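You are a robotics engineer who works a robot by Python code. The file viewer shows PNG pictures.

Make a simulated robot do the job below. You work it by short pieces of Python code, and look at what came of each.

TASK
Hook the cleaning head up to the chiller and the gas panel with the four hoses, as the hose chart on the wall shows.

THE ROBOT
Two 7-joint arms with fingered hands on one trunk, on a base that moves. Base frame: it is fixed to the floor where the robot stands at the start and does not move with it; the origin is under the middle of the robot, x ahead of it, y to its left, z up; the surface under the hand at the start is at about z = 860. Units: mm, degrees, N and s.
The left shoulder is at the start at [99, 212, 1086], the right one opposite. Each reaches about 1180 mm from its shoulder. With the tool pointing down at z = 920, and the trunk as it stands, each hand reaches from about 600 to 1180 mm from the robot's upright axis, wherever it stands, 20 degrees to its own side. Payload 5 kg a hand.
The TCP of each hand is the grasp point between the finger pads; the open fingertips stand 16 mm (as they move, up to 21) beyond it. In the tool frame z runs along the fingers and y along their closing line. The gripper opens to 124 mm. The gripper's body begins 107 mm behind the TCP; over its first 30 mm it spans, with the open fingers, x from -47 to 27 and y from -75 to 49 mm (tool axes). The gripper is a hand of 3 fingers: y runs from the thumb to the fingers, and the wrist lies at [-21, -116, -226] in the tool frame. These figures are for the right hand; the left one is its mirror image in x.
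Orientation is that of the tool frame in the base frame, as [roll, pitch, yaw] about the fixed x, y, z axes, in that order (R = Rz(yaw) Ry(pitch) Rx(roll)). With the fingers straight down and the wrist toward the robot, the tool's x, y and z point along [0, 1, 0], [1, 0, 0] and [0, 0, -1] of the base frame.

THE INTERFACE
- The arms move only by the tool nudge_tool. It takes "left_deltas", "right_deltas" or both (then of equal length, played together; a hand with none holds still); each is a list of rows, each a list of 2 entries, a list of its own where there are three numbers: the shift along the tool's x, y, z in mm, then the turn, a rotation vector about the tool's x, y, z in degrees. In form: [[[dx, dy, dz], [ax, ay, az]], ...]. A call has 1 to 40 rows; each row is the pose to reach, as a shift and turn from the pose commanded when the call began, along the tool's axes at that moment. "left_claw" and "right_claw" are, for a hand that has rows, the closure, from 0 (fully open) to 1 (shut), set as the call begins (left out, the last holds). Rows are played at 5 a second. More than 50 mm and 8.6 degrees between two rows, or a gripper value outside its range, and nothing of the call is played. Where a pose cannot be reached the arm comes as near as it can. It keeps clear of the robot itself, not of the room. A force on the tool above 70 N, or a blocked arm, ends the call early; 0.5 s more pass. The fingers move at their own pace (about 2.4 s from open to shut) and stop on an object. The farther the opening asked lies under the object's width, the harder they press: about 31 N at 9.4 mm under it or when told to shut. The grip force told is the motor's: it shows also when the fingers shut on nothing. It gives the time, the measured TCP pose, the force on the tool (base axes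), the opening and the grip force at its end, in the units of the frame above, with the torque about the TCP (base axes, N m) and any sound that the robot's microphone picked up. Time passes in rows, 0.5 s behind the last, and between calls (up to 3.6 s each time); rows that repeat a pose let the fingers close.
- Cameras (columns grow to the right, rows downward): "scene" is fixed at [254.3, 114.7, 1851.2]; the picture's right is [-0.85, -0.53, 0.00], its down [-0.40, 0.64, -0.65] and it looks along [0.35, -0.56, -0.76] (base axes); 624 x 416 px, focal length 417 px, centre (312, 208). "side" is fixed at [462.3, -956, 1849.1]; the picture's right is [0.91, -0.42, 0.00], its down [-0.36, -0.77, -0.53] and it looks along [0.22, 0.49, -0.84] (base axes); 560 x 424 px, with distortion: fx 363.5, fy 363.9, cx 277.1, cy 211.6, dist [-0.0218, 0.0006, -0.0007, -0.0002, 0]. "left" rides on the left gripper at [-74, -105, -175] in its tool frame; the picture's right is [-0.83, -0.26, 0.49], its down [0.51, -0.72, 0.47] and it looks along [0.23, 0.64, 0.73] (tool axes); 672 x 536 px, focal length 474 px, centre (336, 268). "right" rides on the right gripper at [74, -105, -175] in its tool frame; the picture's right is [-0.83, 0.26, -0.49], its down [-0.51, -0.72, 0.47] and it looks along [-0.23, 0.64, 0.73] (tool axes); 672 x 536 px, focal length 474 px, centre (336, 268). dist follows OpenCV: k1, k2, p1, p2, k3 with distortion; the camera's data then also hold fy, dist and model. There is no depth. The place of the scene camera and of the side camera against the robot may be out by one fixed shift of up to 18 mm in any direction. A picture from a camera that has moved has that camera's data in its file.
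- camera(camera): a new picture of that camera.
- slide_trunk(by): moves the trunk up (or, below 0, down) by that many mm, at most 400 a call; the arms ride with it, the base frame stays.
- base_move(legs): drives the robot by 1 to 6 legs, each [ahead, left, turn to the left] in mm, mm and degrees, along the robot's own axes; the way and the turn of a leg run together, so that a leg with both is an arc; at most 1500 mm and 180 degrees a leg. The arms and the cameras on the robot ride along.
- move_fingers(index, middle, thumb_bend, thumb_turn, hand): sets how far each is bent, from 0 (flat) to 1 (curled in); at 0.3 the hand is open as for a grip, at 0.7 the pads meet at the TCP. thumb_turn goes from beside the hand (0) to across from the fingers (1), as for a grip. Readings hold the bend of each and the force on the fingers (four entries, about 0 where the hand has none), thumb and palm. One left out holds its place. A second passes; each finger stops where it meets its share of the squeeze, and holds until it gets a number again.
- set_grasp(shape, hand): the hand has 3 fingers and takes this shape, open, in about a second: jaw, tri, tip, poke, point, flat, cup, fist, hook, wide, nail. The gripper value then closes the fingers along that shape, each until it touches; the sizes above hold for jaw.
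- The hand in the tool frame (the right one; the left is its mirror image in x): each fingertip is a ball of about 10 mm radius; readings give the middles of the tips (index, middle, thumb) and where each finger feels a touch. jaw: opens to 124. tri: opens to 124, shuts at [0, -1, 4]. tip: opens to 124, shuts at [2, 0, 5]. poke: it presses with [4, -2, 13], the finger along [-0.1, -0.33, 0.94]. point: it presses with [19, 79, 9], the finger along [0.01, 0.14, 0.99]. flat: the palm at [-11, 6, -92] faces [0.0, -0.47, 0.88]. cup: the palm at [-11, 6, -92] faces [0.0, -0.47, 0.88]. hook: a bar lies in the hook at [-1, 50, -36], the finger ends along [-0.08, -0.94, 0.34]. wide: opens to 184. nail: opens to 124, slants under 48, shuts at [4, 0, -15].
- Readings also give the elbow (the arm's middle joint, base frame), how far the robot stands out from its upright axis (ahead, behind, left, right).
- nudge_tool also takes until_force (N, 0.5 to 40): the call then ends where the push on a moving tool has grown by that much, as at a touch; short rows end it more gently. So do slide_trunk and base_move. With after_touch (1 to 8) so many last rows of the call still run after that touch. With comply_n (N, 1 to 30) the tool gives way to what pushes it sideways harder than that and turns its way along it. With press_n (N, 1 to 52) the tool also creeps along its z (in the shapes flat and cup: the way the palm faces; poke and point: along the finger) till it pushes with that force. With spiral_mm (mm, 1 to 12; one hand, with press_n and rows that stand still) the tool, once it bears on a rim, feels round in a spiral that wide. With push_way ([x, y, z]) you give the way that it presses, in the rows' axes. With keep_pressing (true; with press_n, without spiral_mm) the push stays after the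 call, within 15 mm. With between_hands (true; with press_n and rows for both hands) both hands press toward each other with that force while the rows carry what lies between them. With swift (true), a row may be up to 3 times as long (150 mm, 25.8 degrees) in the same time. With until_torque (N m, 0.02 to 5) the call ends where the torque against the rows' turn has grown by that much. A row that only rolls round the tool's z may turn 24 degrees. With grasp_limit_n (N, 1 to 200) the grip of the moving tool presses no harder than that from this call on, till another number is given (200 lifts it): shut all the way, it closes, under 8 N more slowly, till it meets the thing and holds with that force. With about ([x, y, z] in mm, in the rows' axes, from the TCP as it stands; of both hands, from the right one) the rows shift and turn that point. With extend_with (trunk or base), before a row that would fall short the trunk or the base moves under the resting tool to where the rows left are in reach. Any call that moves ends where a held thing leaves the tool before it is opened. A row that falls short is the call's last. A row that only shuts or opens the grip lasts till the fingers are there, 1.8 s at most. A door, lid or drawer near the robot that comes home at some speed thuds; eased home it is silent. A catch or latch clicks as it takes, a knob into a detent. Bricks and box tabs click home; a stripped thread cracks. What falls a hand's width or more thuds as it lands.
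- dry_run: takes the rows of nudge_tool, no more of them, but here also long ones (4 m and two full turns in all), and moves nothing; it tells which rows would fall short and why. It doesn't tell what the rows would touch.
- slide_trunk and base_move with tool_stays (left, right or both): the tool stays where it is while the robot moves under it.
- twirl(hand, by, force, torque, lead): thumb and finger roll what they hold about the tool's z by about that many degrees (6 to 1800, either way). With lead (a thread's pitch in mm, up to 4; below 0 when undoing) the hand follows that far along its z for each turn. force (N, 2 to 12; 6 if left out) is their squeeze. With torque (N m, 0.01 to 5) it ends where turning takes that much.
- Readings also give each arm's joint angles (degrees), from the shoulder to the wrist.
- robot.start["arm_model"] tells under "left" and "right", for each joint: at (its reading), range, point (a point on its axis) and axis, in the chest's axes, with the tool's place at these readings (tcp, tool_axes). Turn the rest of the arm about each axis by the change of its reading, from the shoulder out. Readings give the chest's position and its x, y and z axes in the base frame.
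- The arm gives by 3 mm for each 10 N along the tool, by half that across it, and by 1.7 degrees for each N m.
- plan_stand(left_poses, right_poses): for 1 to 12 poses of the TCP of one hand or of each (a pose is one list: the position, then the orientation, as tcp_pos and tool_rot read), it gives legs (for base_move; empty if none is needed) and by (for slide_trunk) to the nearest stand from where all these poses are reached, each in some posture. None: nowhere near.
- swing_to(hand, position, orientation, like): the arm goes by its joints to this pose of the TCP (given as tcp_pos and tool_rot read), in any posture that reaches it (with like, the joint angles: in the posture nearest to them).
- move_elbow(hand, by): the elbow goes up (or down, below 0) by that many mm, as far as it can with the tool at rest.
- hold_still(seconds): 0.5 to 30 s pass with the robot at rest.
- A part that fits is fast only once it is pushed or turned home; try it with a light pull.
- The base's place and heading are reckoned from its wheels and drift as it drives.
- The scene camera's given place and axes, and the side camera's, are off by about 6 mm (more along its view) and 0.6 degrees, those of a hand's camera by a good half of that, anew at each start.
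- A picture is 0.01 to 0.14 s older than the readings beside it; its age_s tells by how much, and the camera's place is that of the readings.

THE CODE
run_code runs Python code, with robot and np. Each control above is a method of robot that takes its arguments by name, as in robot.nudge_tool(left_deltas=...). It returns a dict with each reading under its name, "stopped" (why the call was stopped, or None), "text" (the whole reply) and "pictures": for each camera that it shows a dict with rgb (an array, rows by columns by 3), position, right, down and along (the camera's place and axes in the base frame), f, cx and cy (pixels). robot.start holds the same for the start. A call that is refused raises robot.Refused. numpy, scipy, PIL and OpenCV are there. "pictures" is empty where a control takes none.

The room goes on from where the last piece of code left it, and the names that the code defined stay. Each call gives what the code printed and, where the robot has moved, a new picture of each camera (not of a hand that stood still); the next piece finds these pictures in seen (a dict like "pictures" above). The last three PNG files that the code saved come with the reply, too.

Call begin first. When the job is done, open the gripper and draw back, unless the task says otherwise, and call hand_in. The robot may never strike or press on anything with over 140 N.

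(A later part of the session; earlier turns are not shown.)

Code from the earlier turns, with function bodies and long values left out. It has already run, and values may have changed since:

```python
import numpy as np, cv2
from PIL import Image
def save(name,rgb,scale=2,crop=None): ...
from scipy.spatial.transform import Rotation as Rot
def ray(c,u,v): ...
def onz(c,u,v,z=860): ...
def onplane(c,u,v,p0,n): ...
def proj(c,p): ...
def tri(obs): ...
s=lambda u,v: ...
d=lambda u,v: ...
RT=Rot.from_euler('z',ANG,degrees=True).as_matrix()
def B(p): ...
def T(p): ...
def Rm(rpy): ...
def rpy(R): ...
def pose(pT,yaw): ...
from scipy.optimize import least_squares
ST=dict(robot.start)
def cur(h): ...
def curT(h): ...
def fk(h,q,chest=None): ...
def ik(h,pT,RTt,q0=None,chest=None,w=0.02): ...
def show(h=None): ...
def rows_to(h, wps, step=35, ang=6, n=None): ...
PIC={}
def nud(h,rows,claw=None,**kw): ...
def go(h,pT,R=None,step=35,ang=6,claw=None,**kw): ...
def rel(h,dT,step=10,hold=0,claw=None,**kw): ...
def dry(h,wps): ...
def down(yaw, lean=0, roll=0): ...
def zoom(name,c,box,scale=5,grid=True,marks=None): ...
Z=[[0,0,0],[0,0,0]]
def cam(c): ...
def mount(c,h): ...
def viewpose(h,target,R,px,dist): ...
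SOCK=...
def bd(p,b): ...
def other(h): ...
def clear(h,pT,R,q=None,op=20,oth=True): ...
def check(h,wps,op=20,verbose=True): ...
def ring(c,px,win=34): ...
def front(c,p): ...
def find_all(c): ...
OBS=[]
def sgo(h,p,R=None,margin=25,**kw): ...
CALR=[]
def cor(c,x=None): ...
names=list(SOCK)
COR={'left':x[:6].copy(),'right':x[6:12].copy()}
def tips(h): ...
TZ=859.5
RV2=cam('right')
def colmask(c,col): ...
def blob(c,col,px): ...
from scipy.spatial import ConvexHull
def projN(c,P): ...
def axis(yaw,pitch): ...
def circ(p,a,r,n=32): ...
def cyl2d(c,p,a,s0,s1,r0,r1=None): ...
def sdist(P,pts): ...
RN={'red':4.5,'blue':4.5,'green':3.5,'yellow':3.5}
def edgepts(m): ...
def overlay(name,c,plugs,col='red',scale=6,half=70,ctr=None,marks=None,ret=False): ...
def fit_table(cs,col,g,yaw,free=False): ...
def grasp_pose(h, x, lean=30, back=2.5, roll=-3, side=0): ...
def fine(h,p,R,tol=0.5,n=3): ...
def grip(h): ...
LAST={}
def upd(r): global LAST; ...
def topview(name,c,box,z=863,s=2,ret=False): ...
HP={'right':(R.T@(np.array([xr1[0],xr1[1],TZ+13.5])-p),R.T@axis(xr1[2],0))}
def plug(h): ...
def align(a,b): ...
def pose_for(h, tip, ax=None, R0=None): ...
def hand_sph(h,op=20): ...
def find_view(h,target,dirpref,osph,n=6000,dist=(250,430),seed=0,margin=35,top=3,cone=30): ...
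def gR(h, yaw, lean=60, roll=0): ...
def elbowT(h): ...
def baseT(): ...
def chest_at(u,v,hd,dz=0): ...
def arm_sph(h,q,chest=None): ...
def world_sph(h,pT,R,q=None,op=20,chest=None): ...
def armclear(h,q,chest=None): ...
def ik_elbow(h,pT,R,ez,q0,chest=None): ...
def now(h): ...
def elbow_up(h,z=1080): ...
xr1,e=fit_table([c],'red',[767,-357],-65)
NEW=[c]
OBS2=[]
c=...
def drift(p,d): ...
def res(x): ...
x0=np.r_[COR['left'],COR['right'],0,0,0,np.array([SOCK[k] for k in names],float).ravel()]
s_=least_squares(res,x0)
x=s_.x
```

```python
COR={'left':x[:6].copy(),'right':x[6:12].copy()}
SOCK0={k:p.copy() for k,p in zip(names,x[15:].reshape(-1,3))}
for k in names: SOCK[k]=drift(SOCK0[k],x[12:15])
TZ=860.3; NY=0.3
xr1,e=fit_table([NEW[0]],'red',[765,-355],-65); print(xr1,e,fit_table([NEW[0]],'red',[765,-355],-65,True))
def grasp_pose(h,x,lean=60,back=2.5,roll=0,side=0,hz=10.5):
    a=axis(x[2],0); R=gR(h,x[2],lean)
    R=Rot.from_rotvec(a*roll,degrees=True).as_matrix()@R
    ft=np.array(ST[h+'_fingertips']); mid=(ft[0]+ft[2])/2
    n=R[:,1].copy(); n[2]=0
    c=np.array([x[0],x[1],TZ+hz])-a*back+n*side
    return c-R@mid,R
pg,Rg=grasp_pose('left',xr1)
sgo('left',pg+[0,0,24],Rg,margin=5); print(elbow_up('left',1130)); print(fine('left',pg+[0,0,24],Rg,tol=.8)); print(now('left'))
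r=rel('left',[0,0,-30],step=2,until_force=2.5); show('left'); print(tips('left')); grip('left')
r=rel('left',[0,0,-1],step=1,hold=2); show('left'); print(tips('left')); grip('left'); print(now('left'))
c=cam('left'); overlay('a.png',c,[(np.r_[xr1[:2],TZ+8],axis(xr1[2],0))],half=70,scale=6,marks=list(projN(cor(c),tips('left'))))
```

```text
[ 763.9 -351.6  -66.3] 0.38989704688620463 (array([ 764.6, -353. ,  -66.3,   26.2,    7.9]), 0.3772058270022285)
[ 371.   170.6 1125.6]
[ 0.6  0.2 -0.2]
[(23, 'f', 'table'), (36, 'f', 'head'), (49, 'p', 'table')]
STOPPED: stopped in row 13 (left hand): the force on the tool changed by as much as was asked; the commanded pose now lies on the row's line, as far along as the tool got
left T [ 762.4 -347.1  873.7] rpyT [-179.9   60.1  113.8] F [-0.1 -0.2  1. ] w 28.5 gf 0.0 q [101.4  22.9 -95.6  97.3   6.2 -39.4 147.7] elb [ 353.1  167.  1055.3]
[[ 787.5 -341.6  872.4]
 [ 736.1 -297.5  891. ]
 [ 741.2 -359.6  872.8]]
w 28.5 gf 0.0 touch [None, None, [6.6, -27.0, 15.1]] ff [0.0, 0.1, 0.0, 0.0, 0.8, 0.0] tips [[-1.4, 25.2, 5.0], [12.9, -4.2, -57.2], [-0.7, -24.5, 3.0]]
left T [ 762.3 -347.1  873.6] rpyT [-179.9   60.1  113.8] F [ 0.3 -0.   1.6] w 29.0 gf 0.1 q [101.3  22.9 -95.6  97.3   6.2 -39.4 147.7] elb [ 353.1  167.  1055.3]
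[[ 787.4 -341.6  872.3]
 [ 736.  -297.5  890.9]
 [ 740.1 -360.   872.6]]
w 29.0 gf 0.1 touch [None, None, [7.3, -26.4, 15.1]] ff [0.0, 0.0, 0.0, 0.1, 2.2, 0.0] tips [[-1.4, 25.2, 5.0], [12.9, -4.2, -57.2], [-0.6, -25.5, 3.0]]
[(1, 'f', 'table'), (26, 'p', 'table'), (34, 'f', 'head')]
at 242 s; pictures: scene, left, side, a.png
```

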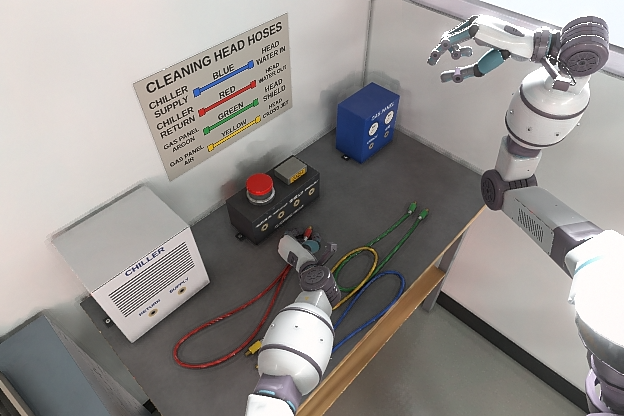

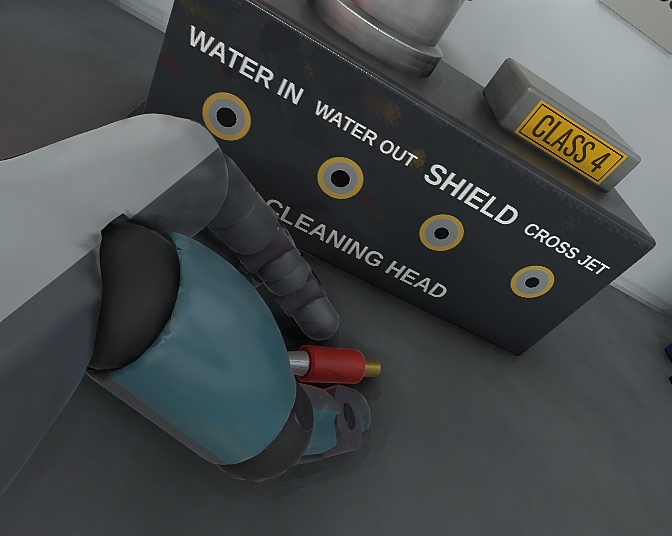

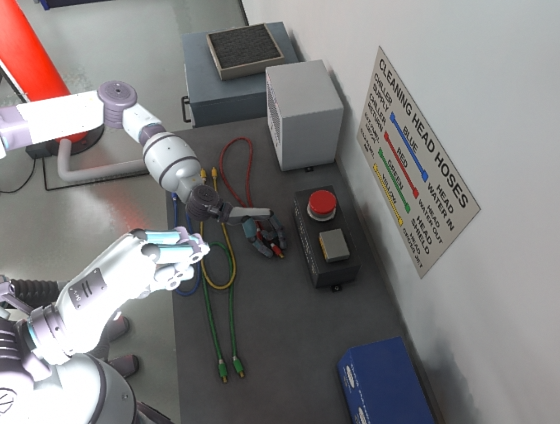

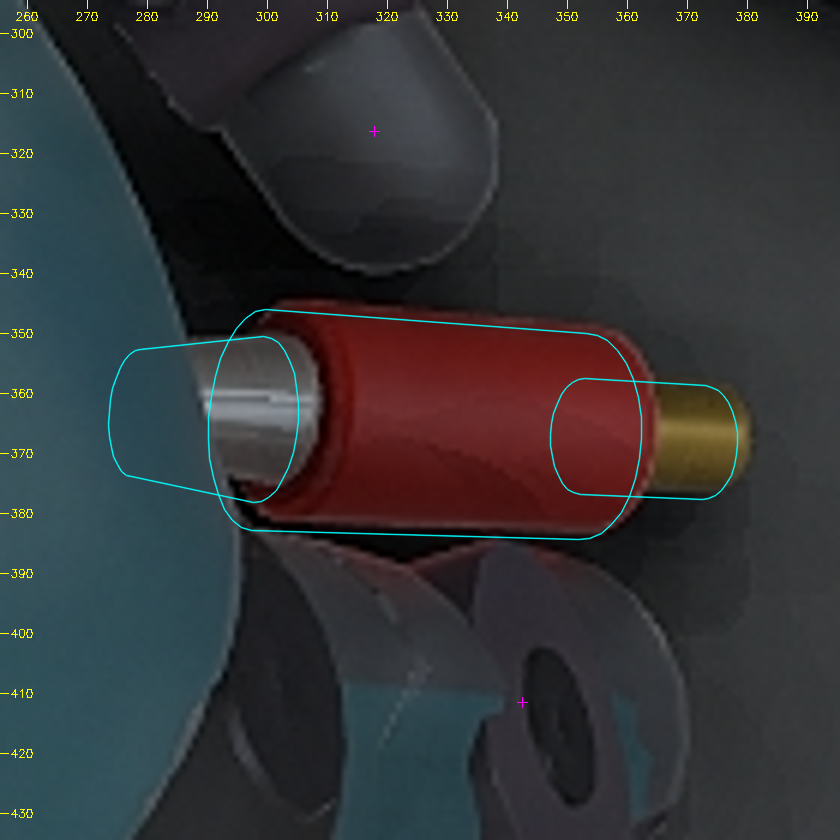

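```python
def turn(h,rvT,about=None,dT=(0,0,0),n=None,hold=1,**kw):
    # rotate by the vector rvT (deg, table axes) about the point 'about', and shift by dT
    p0,R0=curT(h); about=p0 if about is None else np.array(about,float); rvT=np.array(rvT,float); dT=np.array(dT,float)
    n=n or max(1,int(np.ceil(max(np.linalg.norm(rvT)/2,np.linalg.norm(dT)/3)))); rows=[]
    for i in range(1,n+1):
        Q=Rot.from_rotvec(rvT*i/n,degrees=True).as_matrix(); p=about+Q@(p0-about)+dT*i/n
        rows.append([[float(x) for x in R0.T@(p-p0)],[float(x) for x in R0.T@rvT*i/n]])
    return nud(h,rows+[rows[-1]]*hold,**kw)
a=axis(xr1[2],0)
turn('left',-2.2*a,about=tips('left')[2],dT=a*1.0); print(tips('left')); grip('left'); show('left')
r=nud('left',[Z]*8,claw=1.0,grasp_limit_n=8); grip('left'); show('left'); print(tips('left'))
cA=cam('left')
rel('left',[0,0,6],step=2,hold=1); grip('left'); print(tips('left'))
cB=cam('left')
zoom('a.png',cA,(260,300,400,440),6); zoom('b.png',cB,(260,300,400,440),6)
```

```text
[[ 784.8 -342.9  871.7]
 [ 736.2 -297.5  891.1]
 [ 741.7 -360.1  872.2]]
w 25.1 gf 0.1 touch [[5.4, 24.3, 15.6], None, [7.0, -26.0, 16.0]] ff [0.4, 0.0, 0.0, 0.1, 4.0, 0.1] tips [[-1.9, 22.7, 4.9], [12.9, -4.2, -57.2], [0.0, -23.6, 4.1]]
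left T [ 762.  -347.3  873.4] rpyT [-175.8   59.8  117.4] F [0.5 1.8 5.1] w 25.1 gf 0.1 q [102.1  22.8 -95.9  97.1   9.3 -38.9 147.3] elb [ 356.4  172.7 1061.3]
w 13.7 gf 4.1 touch [[-1.6, 7.2, 3.9], None, [2.5, -11.7, 7.6]] ff [2.6, 0.0, 0.0, 0.0, 3.8, 0.0] tips [[-2.9, 14.7, 4.2], [13.1, -4.5, -68.4], [-1.1, -17.4, 3.1]]
left T [ 762.7 -348.2  872.8] rpyT [-175.9   59.8  117.4] F [-0.4 -1.2  2.1] w 13.7 gf 4.1 q [102.   22.7 -95.9  97.    9.2 -39.  147.3] elb [ 355.1  169.2 1063.2]
[[ 778.2 -346.9  872.7]
 [ 732.7 -289.5  896. ]
 [ 748.1 -358.2  872.8]]
w 13.5 gf 3.7 touch [[-0.2, 7.3, 6.0], None, [1.2, -8.0, 4.6]] ff [2.6, 0.1, 0.0, 0.0, 2.7, 0.0] tips [[-2.9, 14.7, 4.2], [13.0, -4.1, -67.5], [0.0, -17.0, 3.2]]
[[ 777.3 -347.7  877.2]
 [ 732.6 -291.   900.3]
 [ 747.4 -358.4  876.4]]
at 246 s; pictures: scene, left, side, a.png, b.png
```

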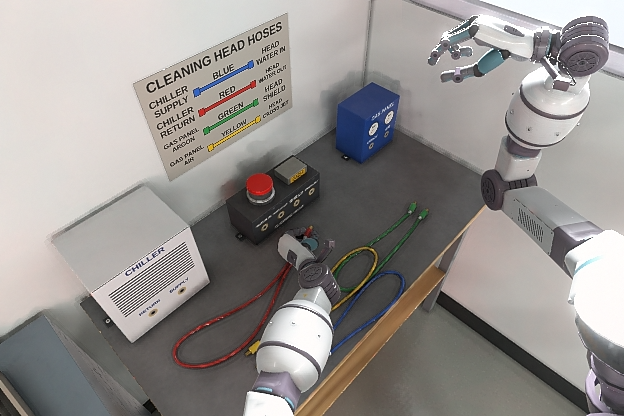

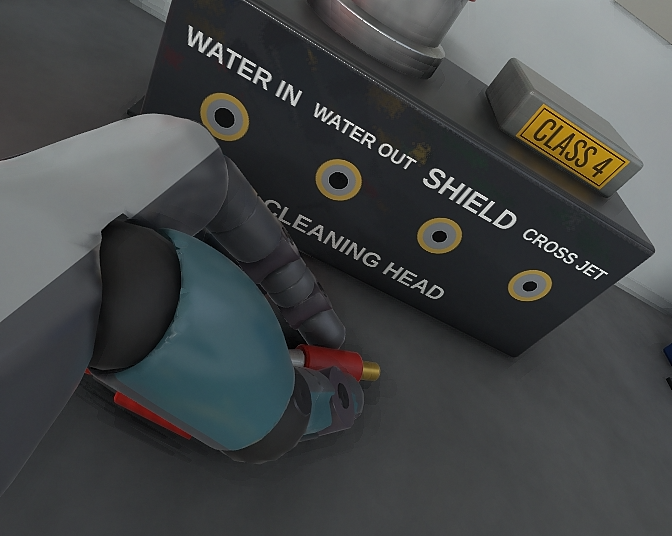

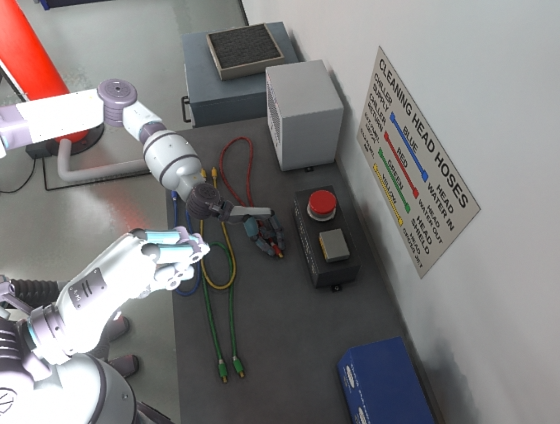

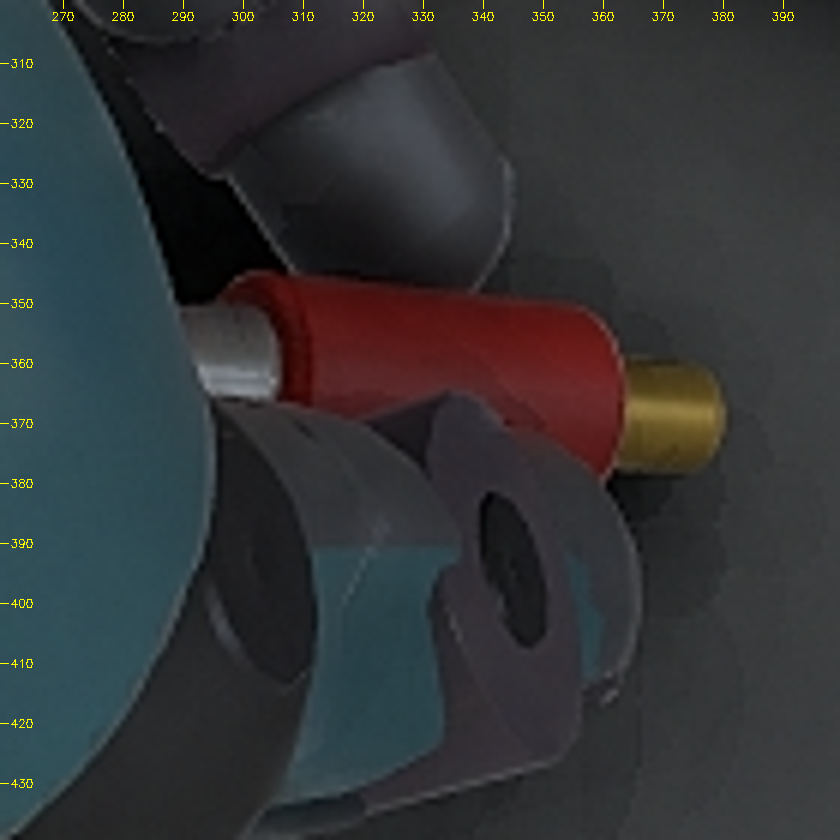

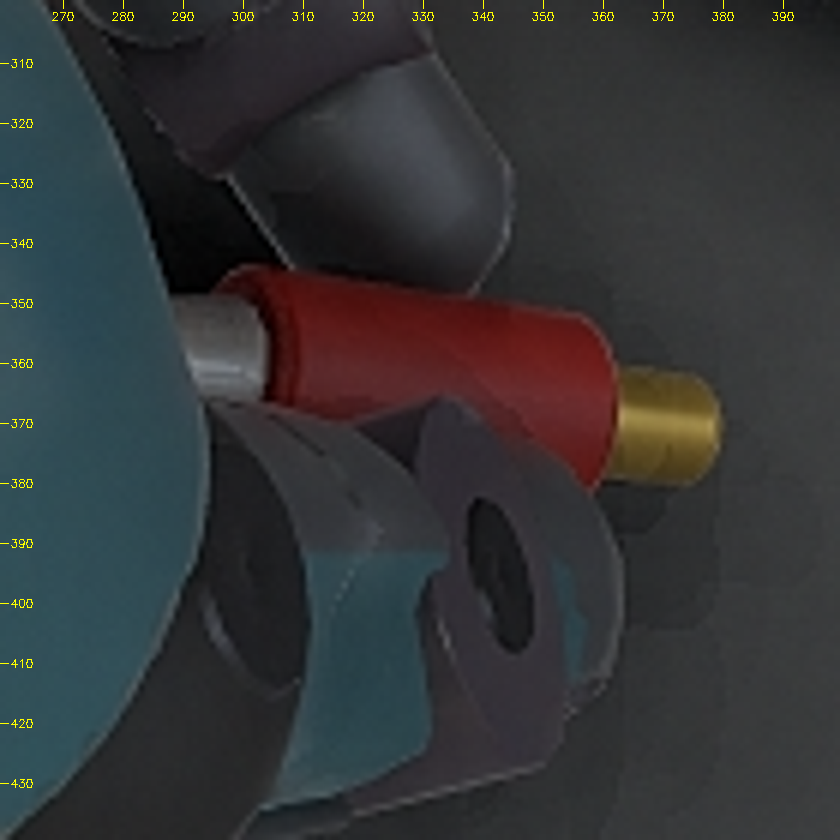

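```python
def brass(c,px,win=30):
    a=np.asarray(c['rgb']); hs=cv2.cvtColor(a.astype(np.uint8),cv2.COLOR_RGB2HSV).astype(int)
    m=((hs[...,0]>13)&(hs[...,0]<32)&(hs[...,1]>95)&(hs[...,2]>35)).astype(np.uint8)
    mm=np.zeros_like(m); x,y=int(px[0]),int(px[1]); mm[max(0,y-win):y+win,max(0,x-win):x+win]=1; m=m*mm
    m=cv2.morphologyEx(m,cv2.MORPH_CLOSE,np.ones((3,3),np.uint8))
    n,lab,st,ce=cv2.connectedComponentsWithStats(m)
    ok=[i for i in range(1,n) if st[i,4]>40]
    if not ok: return None,None
    i=min(ok,key=lambda i:np.hypot(*(ce[i]-px))); return ce[i],lab==i
def slip(h,col):
    c=cam(h); px=(368,370) if h=='left' else (304,370)
    ce,m=brass(c,px); cb,mb=blob(c,col,(332,358) if h=='left' else (340,358))
    print('nipple',ce,None if m is None else m.sum(),'body',cb,mb.sum(),'w',ST[h+'_width'],'gf',ST[h+'_gripper_force'],LAST.get(h+'_touch'))
    return c
slip('left','red')
for f in (12,16,20):
    r=nud('left',[Z]*4,claw=1.0,grasp_limit_n=f); print(f,end=' '); slip('left','red')
upd(robot.hold_still(seconds=4)); c=slip('left','red'); grip('left')
zoom('b.png',c,(260,300,400,440),6)
```

```text
nipple [370.3 370.8] 270 body [333.8 359.7] 1192 w 13.5 gf 3.7 [[-0.2, 7.3, 6.0], None, [1.2, -8.0, 4.6]]
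12 nipple [371.6 371.4] 274 body [334.7 358.7] 1102 w 9.9 gf 5.8 [[-2.0, 7.5, 6.4], None, [0.9, -8.3, 5.1]]
16 nipple [371.3 371.6] 268 body [335.5 359. ] 1020 w 9.2 gf 7.4 [[-1.1, 7.8, 5.5], None, [0.9, -8.1, 5.3]]
20 nipple [371.2 371.3] 270 body [335.5 358.6] 1003 w 9.1 gf 9.5 [[-1.1, 7.9, 6.1], None, [0.9, -7.4, 4.7]]
nipple [371.7 370.5] 265 body [336. 358.] 965 w 9.1 gf 9.4 [[-1.9, 8.0, 5.4], None, [0.6, -7.8, 4.7]]
w 9.1 gf 9.4 touch [[-1.9, 8.0, 5.4], None, [0.6, -7.8, 4.7]] ff [8.1, 0.0, 0.0, 0.0, 7.6, 0.2] tips [[-2.8, 15.7, 6.0], [12.9, -2.9, -70.7], [-1.3, -15.9, 4.0]]
at 252 s; pictures: scene, left, side, b.png
```

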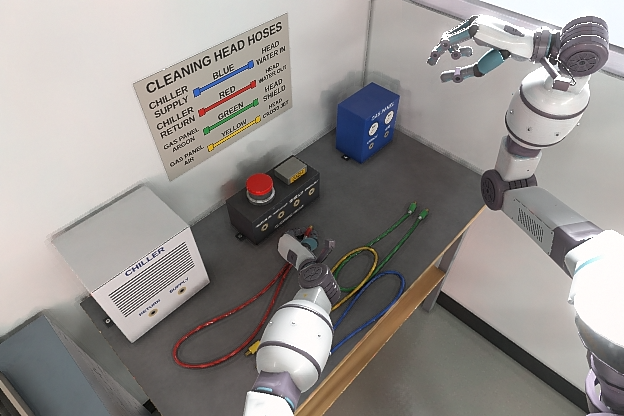

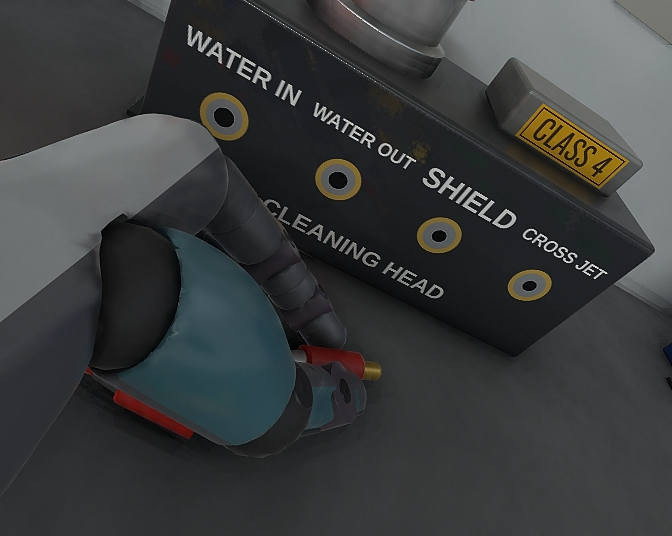

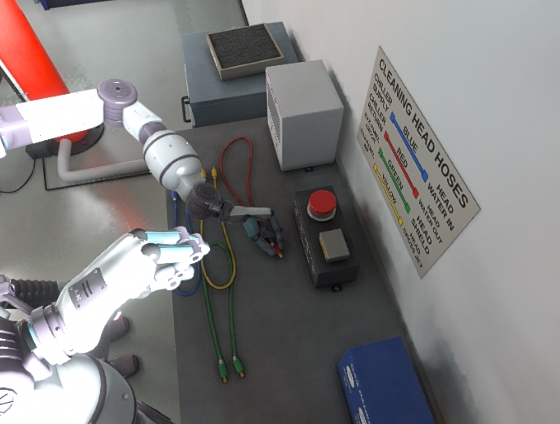

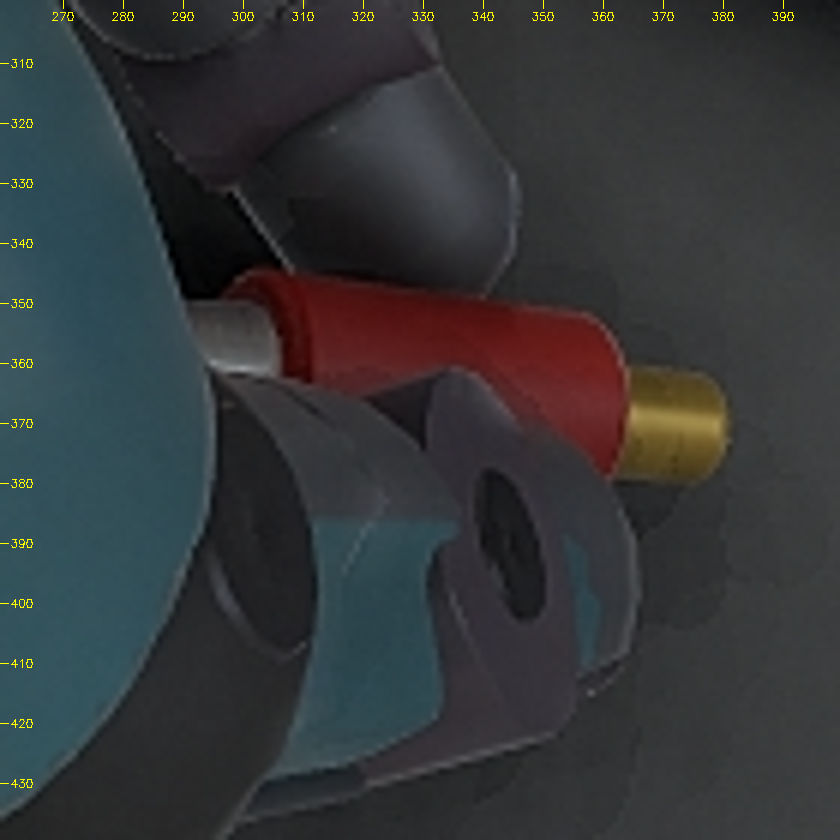

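```python
p,R=curT('left'); ft=np.array(ST['left_fingertips']); mid=(ft[0]+ft[2])/2
HP['left']=(np.array([0.5,0,5.3])+2.5*np.array([-0.5,0,0.866]),np.array([-0.5,0,0.866]))
print(plug('left'))
pe,Re=pose_for('left',SOCK['wout']+[-30,0,0]); print(pe,rpy(Re))
dry('left',[(curT('left')[0]+[0,0,40],None),(pe,Re),(pe+[42,0,0],Re)])
rel('left',[0,0,20],step=4); slip('left','red')
rel('left',[0,0,20],step=4); slip('left','red')
p0,R0=curT('left'); rv=Rot.from_matrix(R0.T@Re).as_rotvec()
for t in (0.33,0.66):
    r=sgo('left',p0+(pe-p0)*t,R0@Rot.from_rotvec(rv*t).as_matrix(),margin=10,step=6,ang=3); c=slip('left','red'); print(now('left'),ST['left_joint angles'])
    if r['stopped']: break
zoom('b.png',c,(260,300,400,440),6)
```

```text
(array([ 764.4, -355.5,  874.2]), array([ 0.4, -0.9, -0. ]))
[ 780.4 -323.1  918.5] [-175.7   59.9 -176. ]
8 rows: every row is in reach
left fingertips at the last pose, as now bent (base frame): [[738.0, -486.0, 919.0], [663.0, -486.0, 944.0], [730.0, -515.0, 919.0]]
nipple [372.1 370. ] 272 body [336.4 358.1] 968 w 9.1 gf 9.1 [[-1.4, 8.8, 6.1], None, [-0.4, -7.9, 4.5]]
nipple [372.4 369.9] 287 body [336.1 357.9] 984 w 8.9 gf 8.9 [[-1.6, 8.6, 5.6], None, [-0.4, -8.0, 5.3]]
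nipple [372.8 370.6] 301 body [334.5 356.9] 991 w 10.2 gf 9.0 [[-0.7, 7.6, 6.0], None, [-0.1, -7.5, 5.4]]
[(47, 'f', 'table'), (47, 'f', 'head'), (65, 'f', 'cap')] [95.9, 17.9, -85.4, 102.0, 4.7, -68.9, 150.3]
nipple [372.6 373.4] 346 body [331.7 357.5] 883 w 9.6 gf 8.6 [[0.2, 8.1, 5.7], None, [-0.6, -6.7, 5.3]]
[(45, 'f', 'table'), (45, 'f', 'head'), (48, 'fore', 'table')] [90.3, 8.0, -80.4, 96.6, -3.6, -92.8, 155.6]
at 259 s; pictures: scene, left, side, b.png
```

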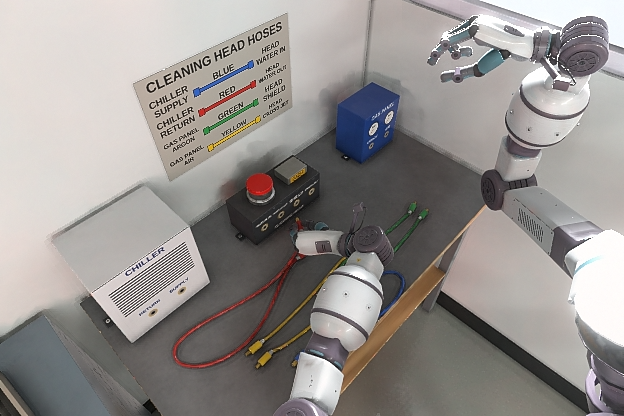

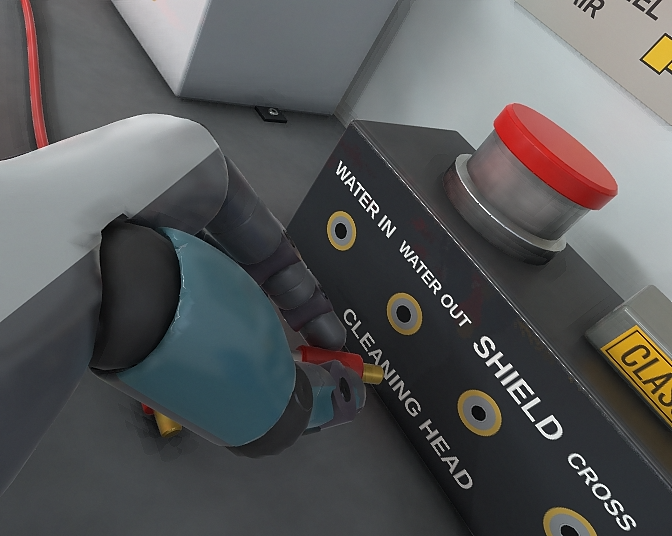

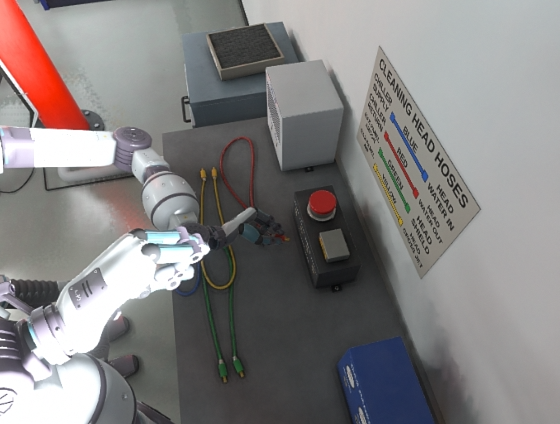

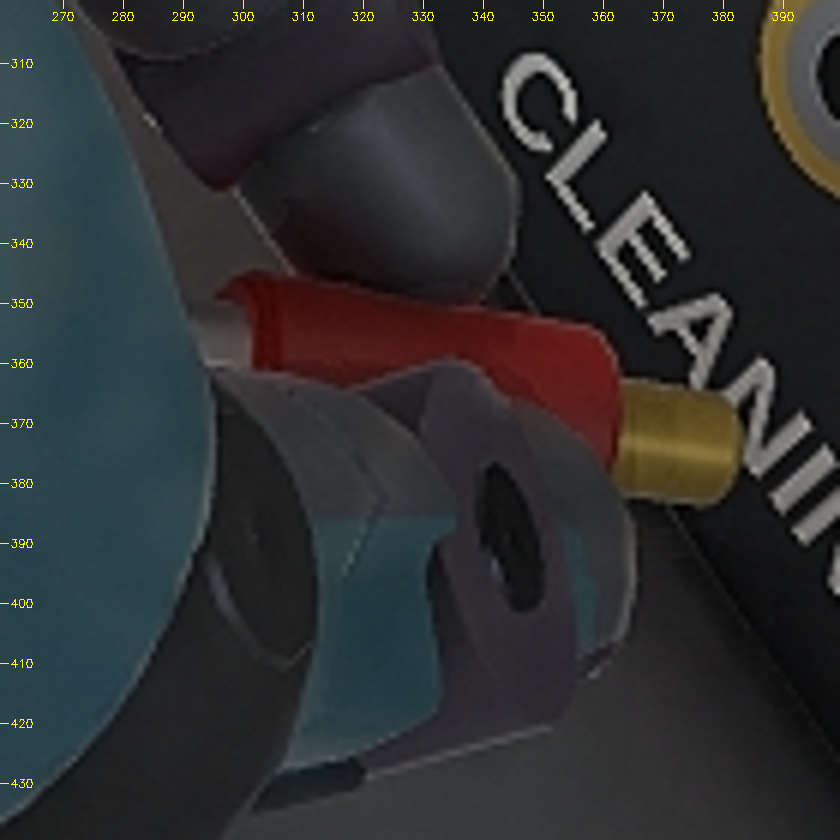

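```python
DIM={'LB':29.5,'RB':8.0,'LN':12.0,'RF':6.0,'dn':0.0}
def hulls(cc,p,a,col,D=None):
    D=D or DIM; l=D['LB']/2; rb=D['RB']; rn=RN[col]+D['dn']; ln=D['LN']
    H=lambda L_:projN(cc,np.vstack([circ(p+a*s,a,r,28) for s,r in L_]))
    return H([(-l,rb-.7),(-l+.7,rb),(l-.7,rb),(l,rb-.7)]),H([(l,rn),(l+ln-1.2,rn),(l+ln,rn-1.0)]),H([(-l,D['RF']),(-l-10,D['RF']-1.8)])
def soft(c,col):
    a=np.asarray(c['rgb']).astype(np.float32); r,g,b=a[...,0],a[...,1],a[...,2]
    br=np.minimum(r,g)-b-np.maximum(0,r-1.45*g)-np.maximum(0,g-r)
    if col=='red': bo=r-1.45*g
    if col=='green': bo=g-1.2*r
    if col=='blue': bo=b-1.25*r
    if col=='yellow': bo=br
    return bo,br
def contour(f,px,frac=0.4,win=55,minlev=8):
    x,y=int(px[0]),int(px[1]); x0,y0=max(0,x-win),max(0,y-win)
    w=cv2.resize(f[y0:y+win,x0:x+win],None,fx=4,fy=4,interpolation=cv2.INTER_CUBIC)
    cx,cy=(px[0]-x0)*4,(px[1]-y0)*4
    lev=np.percentile(w[max(0,int(cy)-28):int(cy)+28,max(0,int(cx)-28):int(cx)+28],70)
    m=(w>max(minlev,frac*lev)).astype(np.uint8); m=cv2.morphologyEx(m,cv2.MORPH_OPEN,np.ones((5,5),np.uint8))
    cs,_=cv2.findContours(m,cv2.RETR_EXTERNAL,cv2.CHAIN_APPROX_NONE)
    cs=[k for k in cs if cv2.contourArea(k)>16*40]
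    if not cs: return np.zeros((0,2))
    cn=max(cs,key=lambda k:cv2.pointPolygonTest(k,(float(cx),float(cy)),True))[:,0,:].astype(float)
    return ((cn+.5)/4-.5+[x0,y0])[::4]
def feats(c,col,p,a,held=False):
    cc=cor(c); bo,br=soft(c,col)
    pb=projN(cc,[p+a*4])[0]; pn=projN(cc,[p+a*23])[0]
    if held: pb=pb+[0,-8]
    return cc,contour(bo,pb),contour(br,pn,win=22)
def presid(F,col,p,a,D=None):
    cc,PB,PN=F; hb,hn,hf=hulls(cc,p,a,col,D); o=[]
    if len(PB): o.append(np.maximum(sdist(hb,PB),-sdist(hf,PB)))
    if len(PN): o.append(np.maximum(sdist(hn,PN),-sdist(hb,PN)))
    return np.concatenate(o)
sets=[(RV2,[687,-285.3,-96.7]),(RV2,[647,-282.5,-93.4]),(CALR[6],[687,-286,-96.7]),(CALR[6],[647,-283,-93.4]),(NEW[0],[764.5,-352.5,-66.3])]
Fs=[feats(c,'red',np.r_[g[:2],TZ+8],axis(g[2],0)) for c,g in sets]
ks=list(DIM)
def f(x):
    D=dict(zip(ks,x[:5])); G=x[5:].reshape(-1,3)
    return np.concatenate([presid(F,'red',np.r_[g[:2],TZ+8],axis(g[2],0),D) for F,g in zip(Fs,G)])
s_=least_squares(f,np.r_[[DIM[k] for k in ks],np.ravel([g for _,g in sets])],loss='soft_l1',f_scale=.5)
print(np.round(s_.x[:5],2).tolist(),s_.x[5:].reshape(-1,3),np.median(np.abs(s_.fun)),np.percentile(np.abs(s_.fun),90))
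```

```text
[30.18, 7.73, 13.41, 6.0, -0.49] [[ 687.9 -284.2  -96.1]
 [ 647.7 -281.1  -93.4]
 [ 688.9 -286.   -95.4]
 [ 648.6 -283.4  -92.6]
 [ 764.4 -352.4  -65.4]] 0.2536695305159782 0.908746146962744
at 259 s; pictures: none, as the robot has not moved
```

```python
DIM=dict(zip(ks,s_.x[:5])); LB=30.; LN=13.
def overlay(name,c,plugs,col='red',scale=6,half=70,ctr=None,marks=None,ret=False,gamma=0.75):
    cc=cor(c); ctr=projN(cc,[plugs[0][0]+plugs[0][1]*8])[0] if ctr is None else ctr
    x0,y0=int(ctr[0])-half,int(ctr[1])-half
    c2=dict(c); c2['rgb']=(255*(np.asarray(c['rgb'])/255.)**gamma).astype(np.uint8)
    zoom(name,c2,(x0,y0,x0+2*half,y0+2*half),scale,marks=marks); a=np.array(Image.open(name))
    for p,ax in plugs:
        for P in hulls(cc,p,ax,col):
            P=P[ConvexHull(P).vertices]
            cv2.polylines(a,[((P-[x0,y0]+.5)*scale).astype(np.int32)],True,(0,255,255),1,cv2.LINE_AA)
    Image.fromarray(a).save(name)
    if ret: return a
def fit_hand(h,col,c=None,verbose=True,setit=True):
    c=c or cam(h); tp,Rb=c['tcp']; pT,R=T(tp),RT.T@Rb
    ft=np.array(ST[h+'_fingertips']); mid=(ft[0]+ft[2])/2
    c0,a0=HP[h]; e2=np.array([0,1.,0]); e2=e2-a0*(a0@e2); e2/=np.linalg.norm(e2); e3=np.cross(a0,e2)
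    if (R@e3)[2]<0: e3=-e3
    def mk(x):
        a=a0+e2*np.tan(np.radians(x[3]))+e3*np.tan(np.radians(x[4])); a/=np.linalg.norm(a)
        return c0+x[:3],a
    x=np.zeros(5)
    for it in range(3):
        ct,at=mk(x); p,a=pT+R@ct,R@at
        cc,PB,PN=feats(c,col,p,a,True)
        A=projN(cc,[p,p+a*14.5]); d=(A[1]-A[0]); Ld=np.linalg.norm(d); d/=Ld; nrm=np.array([-d[1],d[0]]); nrm*=np.sign(nrm[1])
        if len(PB):
            s=(PB-A[0])@d; t=(PB-A[0])@nrm
            PB=PB[((t<-1)|((s>Ld*1.03)&(t<6)))&(s>-Ld*1.12)]
        if len(PN):
            s=(PN-A[0])@d; t=(PN-A[0])@nrm; PN=PN[(t<5)|(s>Ld*1.3)]
        F=(cc,PB,PN)
        def f(x):
            ct,at=mk(x); r=presid(F,col,pT+R@ct,R@at)
            off=ct-mid; off=off-at*(off@at)   # the axis lies between the fingertips
            return np.r_[r,(off@e2-0.7)*1.2,(off@e3+1.5)*0.8,x[3:]*0.02]
        s=least_squares(f,x,loss='soft_l1',f_scale=1.5 if it==0 else .5); x=s.x
    ct,at=mk(x); p,a=pT+R@ct,R@at
    if setit: HP[h]=(ct,at)
    off=ct-mid
    if verbose: print('in hand',ct,np.round(at,3).tolist(),'ahead %.1f side %.1f up %.1f'%(off@at,(off-at*(off@at))@e2,(off-at*(off@at))@e3),'| yaw %.1f pitch %.1f'%(np.degrees(np.arctan2(a[1],a[0])),np.degrees(np.arcsin(a[2]))),'tip',p+a*(LB/2+LN),'res %.2f'%np.median(np.abs(s.fun)),len(PB),len(PN))
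    return c,p,a,np.vstack([PB,PN])
keep=HP['left']
for cc_ in (cA,cB): fit_hand('left','red',cc_,setit=False)
c2,p,a,pts=fit_hand('left','red',c)
overlay('a.png',c2,[(p,a)],half=60,scale=7,marks=list(pts[::4]))
```

```text
in hand [ 3.2 -0.1  7.8] [-0.46, -0.0, 0.888] ahead 0.4 side -0.5 up -6.3 | yaw -66.3 pitch -2.8 tip [ 775.7 -378.6  864.8] res 0.18 104 58
in hand [2.6 0.7 6.3] [-0.463, -0.044, 0.885] ahead -0.7 side 0.2 up -5.0 | yaw -68.7 pitch -2.5 tip [ 774.1 -378.6  870.7] res 0.17 104 60
in hand [3.5 0.6 9.3] [-0.535, -0.13, 0.835] ahead 0.9 side 0.2 up -7.4 | yaw -29.6 pitch 2.9 tip [ 804.  -348.3  911. ] res 0.50 154 66
at 259 s; pictures: a.png
```

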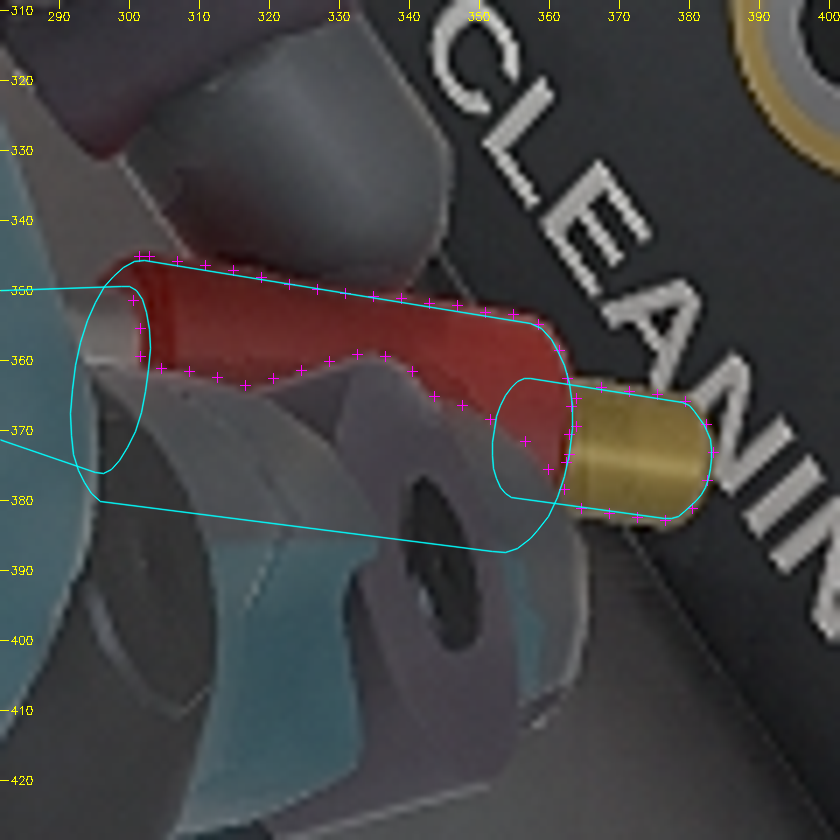

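```python
def fit_hand(h,col,c=None,verbose=True,setit=True,up0=-3.0):
    c=c or cam(h); tp,Rb=c['tcp']; pT,R=T(tp),RT.T@Rb
    ft=np.array(c.get('ft',ST[h+'_fingertips'])); mid=(ft[0]+ft[2])/2
    c0,a0=HP[h]; e2=np.array([0,1.,0]); e2=e2-a0*(a0@e2); e2/=np.linalg.norm(e2); e3=np.cross(a0,e2)
    if e3[2]>0: e3=-e3
    def mk(x):
        a=a0+e2*np.tan(np.radians(x[3]))+e3*np.tan(np.radians(x[4])); a/=np.linalg.norm(a)
        return c0+x[:3],a
    x=np.zeros(5)
    for it in range(4):
        ct,at=mk(x); p,a=pT+R@ct,R@at
        cc,PB,PN=feats(c,col,p,a,True)
        A=projN(cc,[p,p+a*14.5]); d=(A[1]-A[0]); Ld=np.linalg.norm(d); d/=Ld; nrm=np.array([-d[1],d[0]]); nrm*=np.sign(nrm[1])
        if len(PB):
            s=(PB-A[0])@d; t=(PB-A[0])@nrm
            top=np.array([ti<=t[np.abs(s-si)<1.5].min()+2.0 for si,ti in zip(s,t)])&(t<-5)
            r=presid((cc,PB,np.zeros((0,2))),col,p,a)
            rear=(s<-Ld*0.72)&(t<-6)&(np.abs(r)<(6 if it==0 else 2.5))
            frt=(s>Ld*1.0)&(t<4)&(np.abs(r)<(6 if it==0 else 2.5))
            PB=PB[(top|rear|frt)&(s>-Ld*1.1)]
        if len(PN):
            s=(PN-A[0])@d; t=(PN-A[0])@nrm; PN=PN[(t<4)|(s>Ld*1.35)]
        F=(cc,PB,PN)
        def f(x):
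            ct,at=mk(x); r=presid(F,col,pT+R@ct,R@at)
            off=ct-mid; off=off-at*(off@at)
            return np.r_[r*0.6,(off@e2-0.3)*1.0,(off@e3-up0)*1.0,x[3:]*0.02]
        s=least_squares(f,x,loss='soft_l1',f_scale=1.5 if it==0 else .6); x=s.x
    ct,at=mk(x); p,a=pT+R@ct,R@at
    if setit: HP[h]=(ct,at)
    off=ct-mid
    if verbose: print('in hand',ct,np.round(at,3).tolist(),'ahead %.1f side %.1f up %.1f'%(off@at,(off-at*(off@at))@e2,(off-at*(off@at))@e3),'| yaw %.1f pitch %.1f'%(np.degrees(np.arctan2(a[1],a[0])),np.degrees(np.arcsin(a[2]))),'tip',p+a*(LB/2+LN),'res %.2f'%(np.median(np.abs(s.fun))/.6),len(PB),len(PN))
    return c,p,a,np.vstack([PB,PN])
def cam(c):
    r=robot.camera(camera=c); p=dict(r['pictures'][c])
    if c in('left','right'): p['tcp']=cur(c); p['hand']=c; p['ft']=ST[c+'_fingertips']
    PIC[c]=p; return p
HP['left']=keep
cA['ft']=[[-2.9,14.7,4.2],[0,0,0],[-1.1,-17.4,3.1]]; cB['ft']=[[-2.9,14.7,4.2],[0,0,0],[0,-17,3.2]]
for cc_ in (cA,cB): fit_hand('left','red',cc_,setit=False)
c2,p,a,pts=fit_hand('left','red',c)
overlay('a.png',c2,[(p,a)],half=60,scale=7,marks=list(pts[::4]))
```

```text
in hand [ 2.  -2.   4.6] [-0.445, 0.015, 0.895] ahead -0.9 side -0.6 up -4.0 | yaw -65.4 pitch -3.8 tip [ 773.6 -377.2  867. ] res 0.16 86 58
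in hand [ 1.7 -0.6  4.1] [-0.452, -0.033, 0.891] ahead -1.1 side 0.5 up -3.0 | yaw -68.1 pitch -3.3 tip [ 772.6 -377.7  872.3] res 0.15 89 60
in hand [ 1.8 -1.9  4.6] [-0.527, -0.122, 0.841] ahead -1.8 side -2.6 up -3.5 | yaw -29.2 pitch 2.3 tip [ 800.2 -349.1  914.6] res 0.19 91 62
at 259 s; pictures: a.png
```

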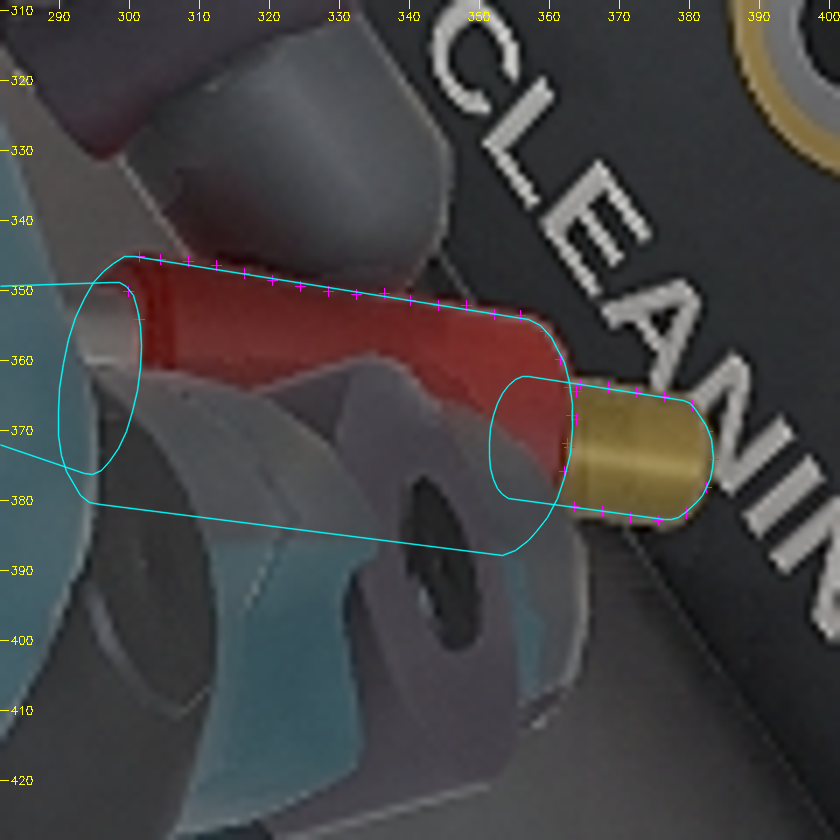

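```python
def rollR(R,a,deg): return Rot.from_rotvec(np.array(a)*deg,degrees=True).as_matrix()@R
def ins_pose(h,sock,gap,roll=None,dv=0,dz=0,yaw=0,pitch=0):
    ax=axis(NY+yaw,pitch); p,R=pose_for(h,[0,0,0],ax)
    if roll is not None:
        y=R[:,1]*(1 if h=='left' else -1); r0=np.degrees(np.arctan2(y[2],y[1])); R=rollR(R,ax,roll-r0)
    tip=SOCK[sock]-axis(NY,0)*gap+[0,dv,dz]
    return tip-R@(HP[h][0]+HP[h][1]*(LB/2+LN)),R
for roll in(-2,-20,-35):
    w=[ins_pose('left','wout',g,roll,pitch=-2) for g in(20,-12)]
    print('roll',roll); check('left',w,op=10); dry('left',w)
```

```text
roll -2
[ 792.8 -321.6  920.4] ikerr 0.0 q [  90.   -7.  -75.   77.   -7. -115.  161.] [(29, 'f', 'head'), (48, 'f', 'table'), (48, 'f', 'cap')]
[ 824.8 -321.4  920.4] ikerr 0.0 q [  91.   -9.  -74.   71.   -7. -111.  161.] [(-3, 'f', 'head'), (19, 'f', 'cap'), (28, 'f', 'head2')]
4 rows: every row is in reach
left fingertips at the last pose, as now bent (base frame): [[738.0, -491.0, 920.0], [677.0, -496.0, 943.0], [734.0, -507.0, 919.0]]
roll -20
[ 792.8 -320.5  919.7] ikerr 0.0 q [  87.   -5.  -67.   82.    1. -110.  170.] [(29, 'f', 'head'), (42, 'f', 'table'), (48, 'f', 'cap')]
[ 824.8 -320.3  919.7] ikerr 0.0 q [  89.   -6.  -66.   76.    1. -106.  169.] [(-3, 'f', 'head'), (18, 'f', 'cap'), (30, 'f', 'head2')]
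4 rows: every row is in reach
left fingertips at the last pose, as now bent (base frame): [[738.0, -491.0, 917.0], [675.0, -488.0, 947.0], [733.0, -505.0, 920.0]]
roll -35
[ 792.7 -319.8  918.8] ikerr 0.0 q [  82.   -4.  -58.   87.    3. -105.  172.] [(29, 'f', 'head'), (32, 'fore', 'table'), (38, 'f', 'table')]
[ 824.7 -319.6  918.8] ikerr 0.0 q [  84.   -5.  -57.   81.    3. -102.  171.] [(-3, 'f', 'head'), (17, 'f', 'cap'), (31, 'f', 'head2')]
5 rows: every row is in reach
left fingertips at the last pose, as now bent (base frame): [[739.0, -491.0, 915.0], [675.0, -480.0, 947.0], [734.0, -504.0, 921.0]]
at 263 s; pictures: scene, left, side
```

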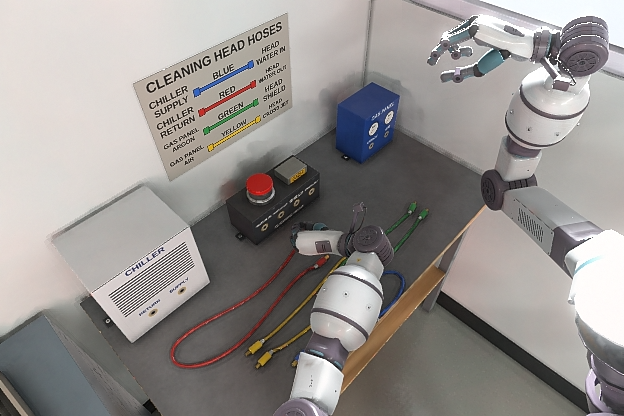

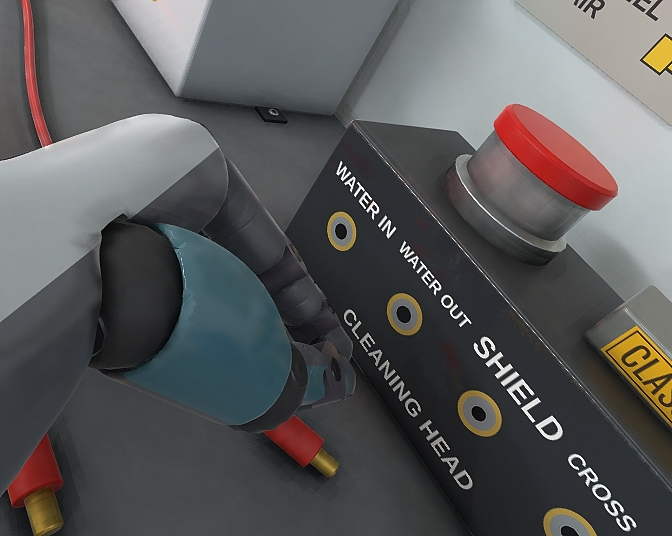

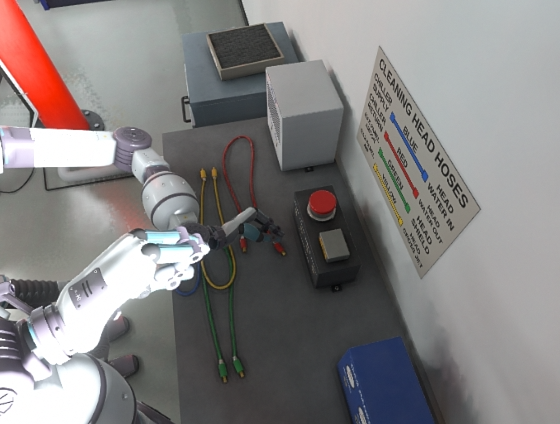

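```python
nud('left',[Z]*3,claw=0.78,grasp_limit_n=10)
sgo('left',[730,-300,1030],gR('left',-70,25),margin=10)
def jcheck(h,q1,n=12):
    q0=np.array(ST[h+'_joint angles']); w=None
    for t in np.linspace(0,1,n):
        q=q0+(np.array(q1)-q0)*t; p,R,_=fk(h,q); c=clear(h,T(p),RT.T@R,q,ST[h+'_width'])
        if w is None or c[0][0]<w[0][0]: w=c
    print('end',T(p),rpy(RT.T@R),'elbow',T(fk(h,q)[2][3]),'wrist',T(fk(h,q)[2][5]),'worst',w); return p,R,w[0][0]
for q in ([55,15,10,135,60,-60,10],[50,12,0,135,80,-70,10],[45,15,0,135,85,-50,10]):
    jcheck('right',q)
upd(robot.hold_still(seconds=.5)); c=cam('left'); topview('a.png',c,(560,860,-480,-150),865,3)
```

```text
end [ 607.8 -288.8 1230.5] [113.1 -19.9 146.8] elbow [ 312.2 -564.4  800.4] wrist [ 480.9 -507.9 1206.2] worst [(-23, 'f', 'other-cam'), (20, 'fore', 'table'), (35, 'elbow', 'table')]
end [ 471.1 -180.9 1143.8] [123.1 -31.5 173.8] elbow [ 273.5 -542.   775.3] wrist [ 475.3 -434.9 1154.9] worst [(-34, 'f', 'other-w'), (14, 'p', 'other-cam'), (15, 'fore', 'table')]
end [ 489.6 -199.5 1181.6] [103.7 -36.1 179.8] elbow [ 240.3 -574.5  765.6] wrist [ 471.3 -445.8 1121.2] worst [(-39, 'f', 'other-w'), (20, 'f', 'other-cam'), (21, 'fore', 'table')]
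at 269 s; pictures: scene, left, side, a.png
```

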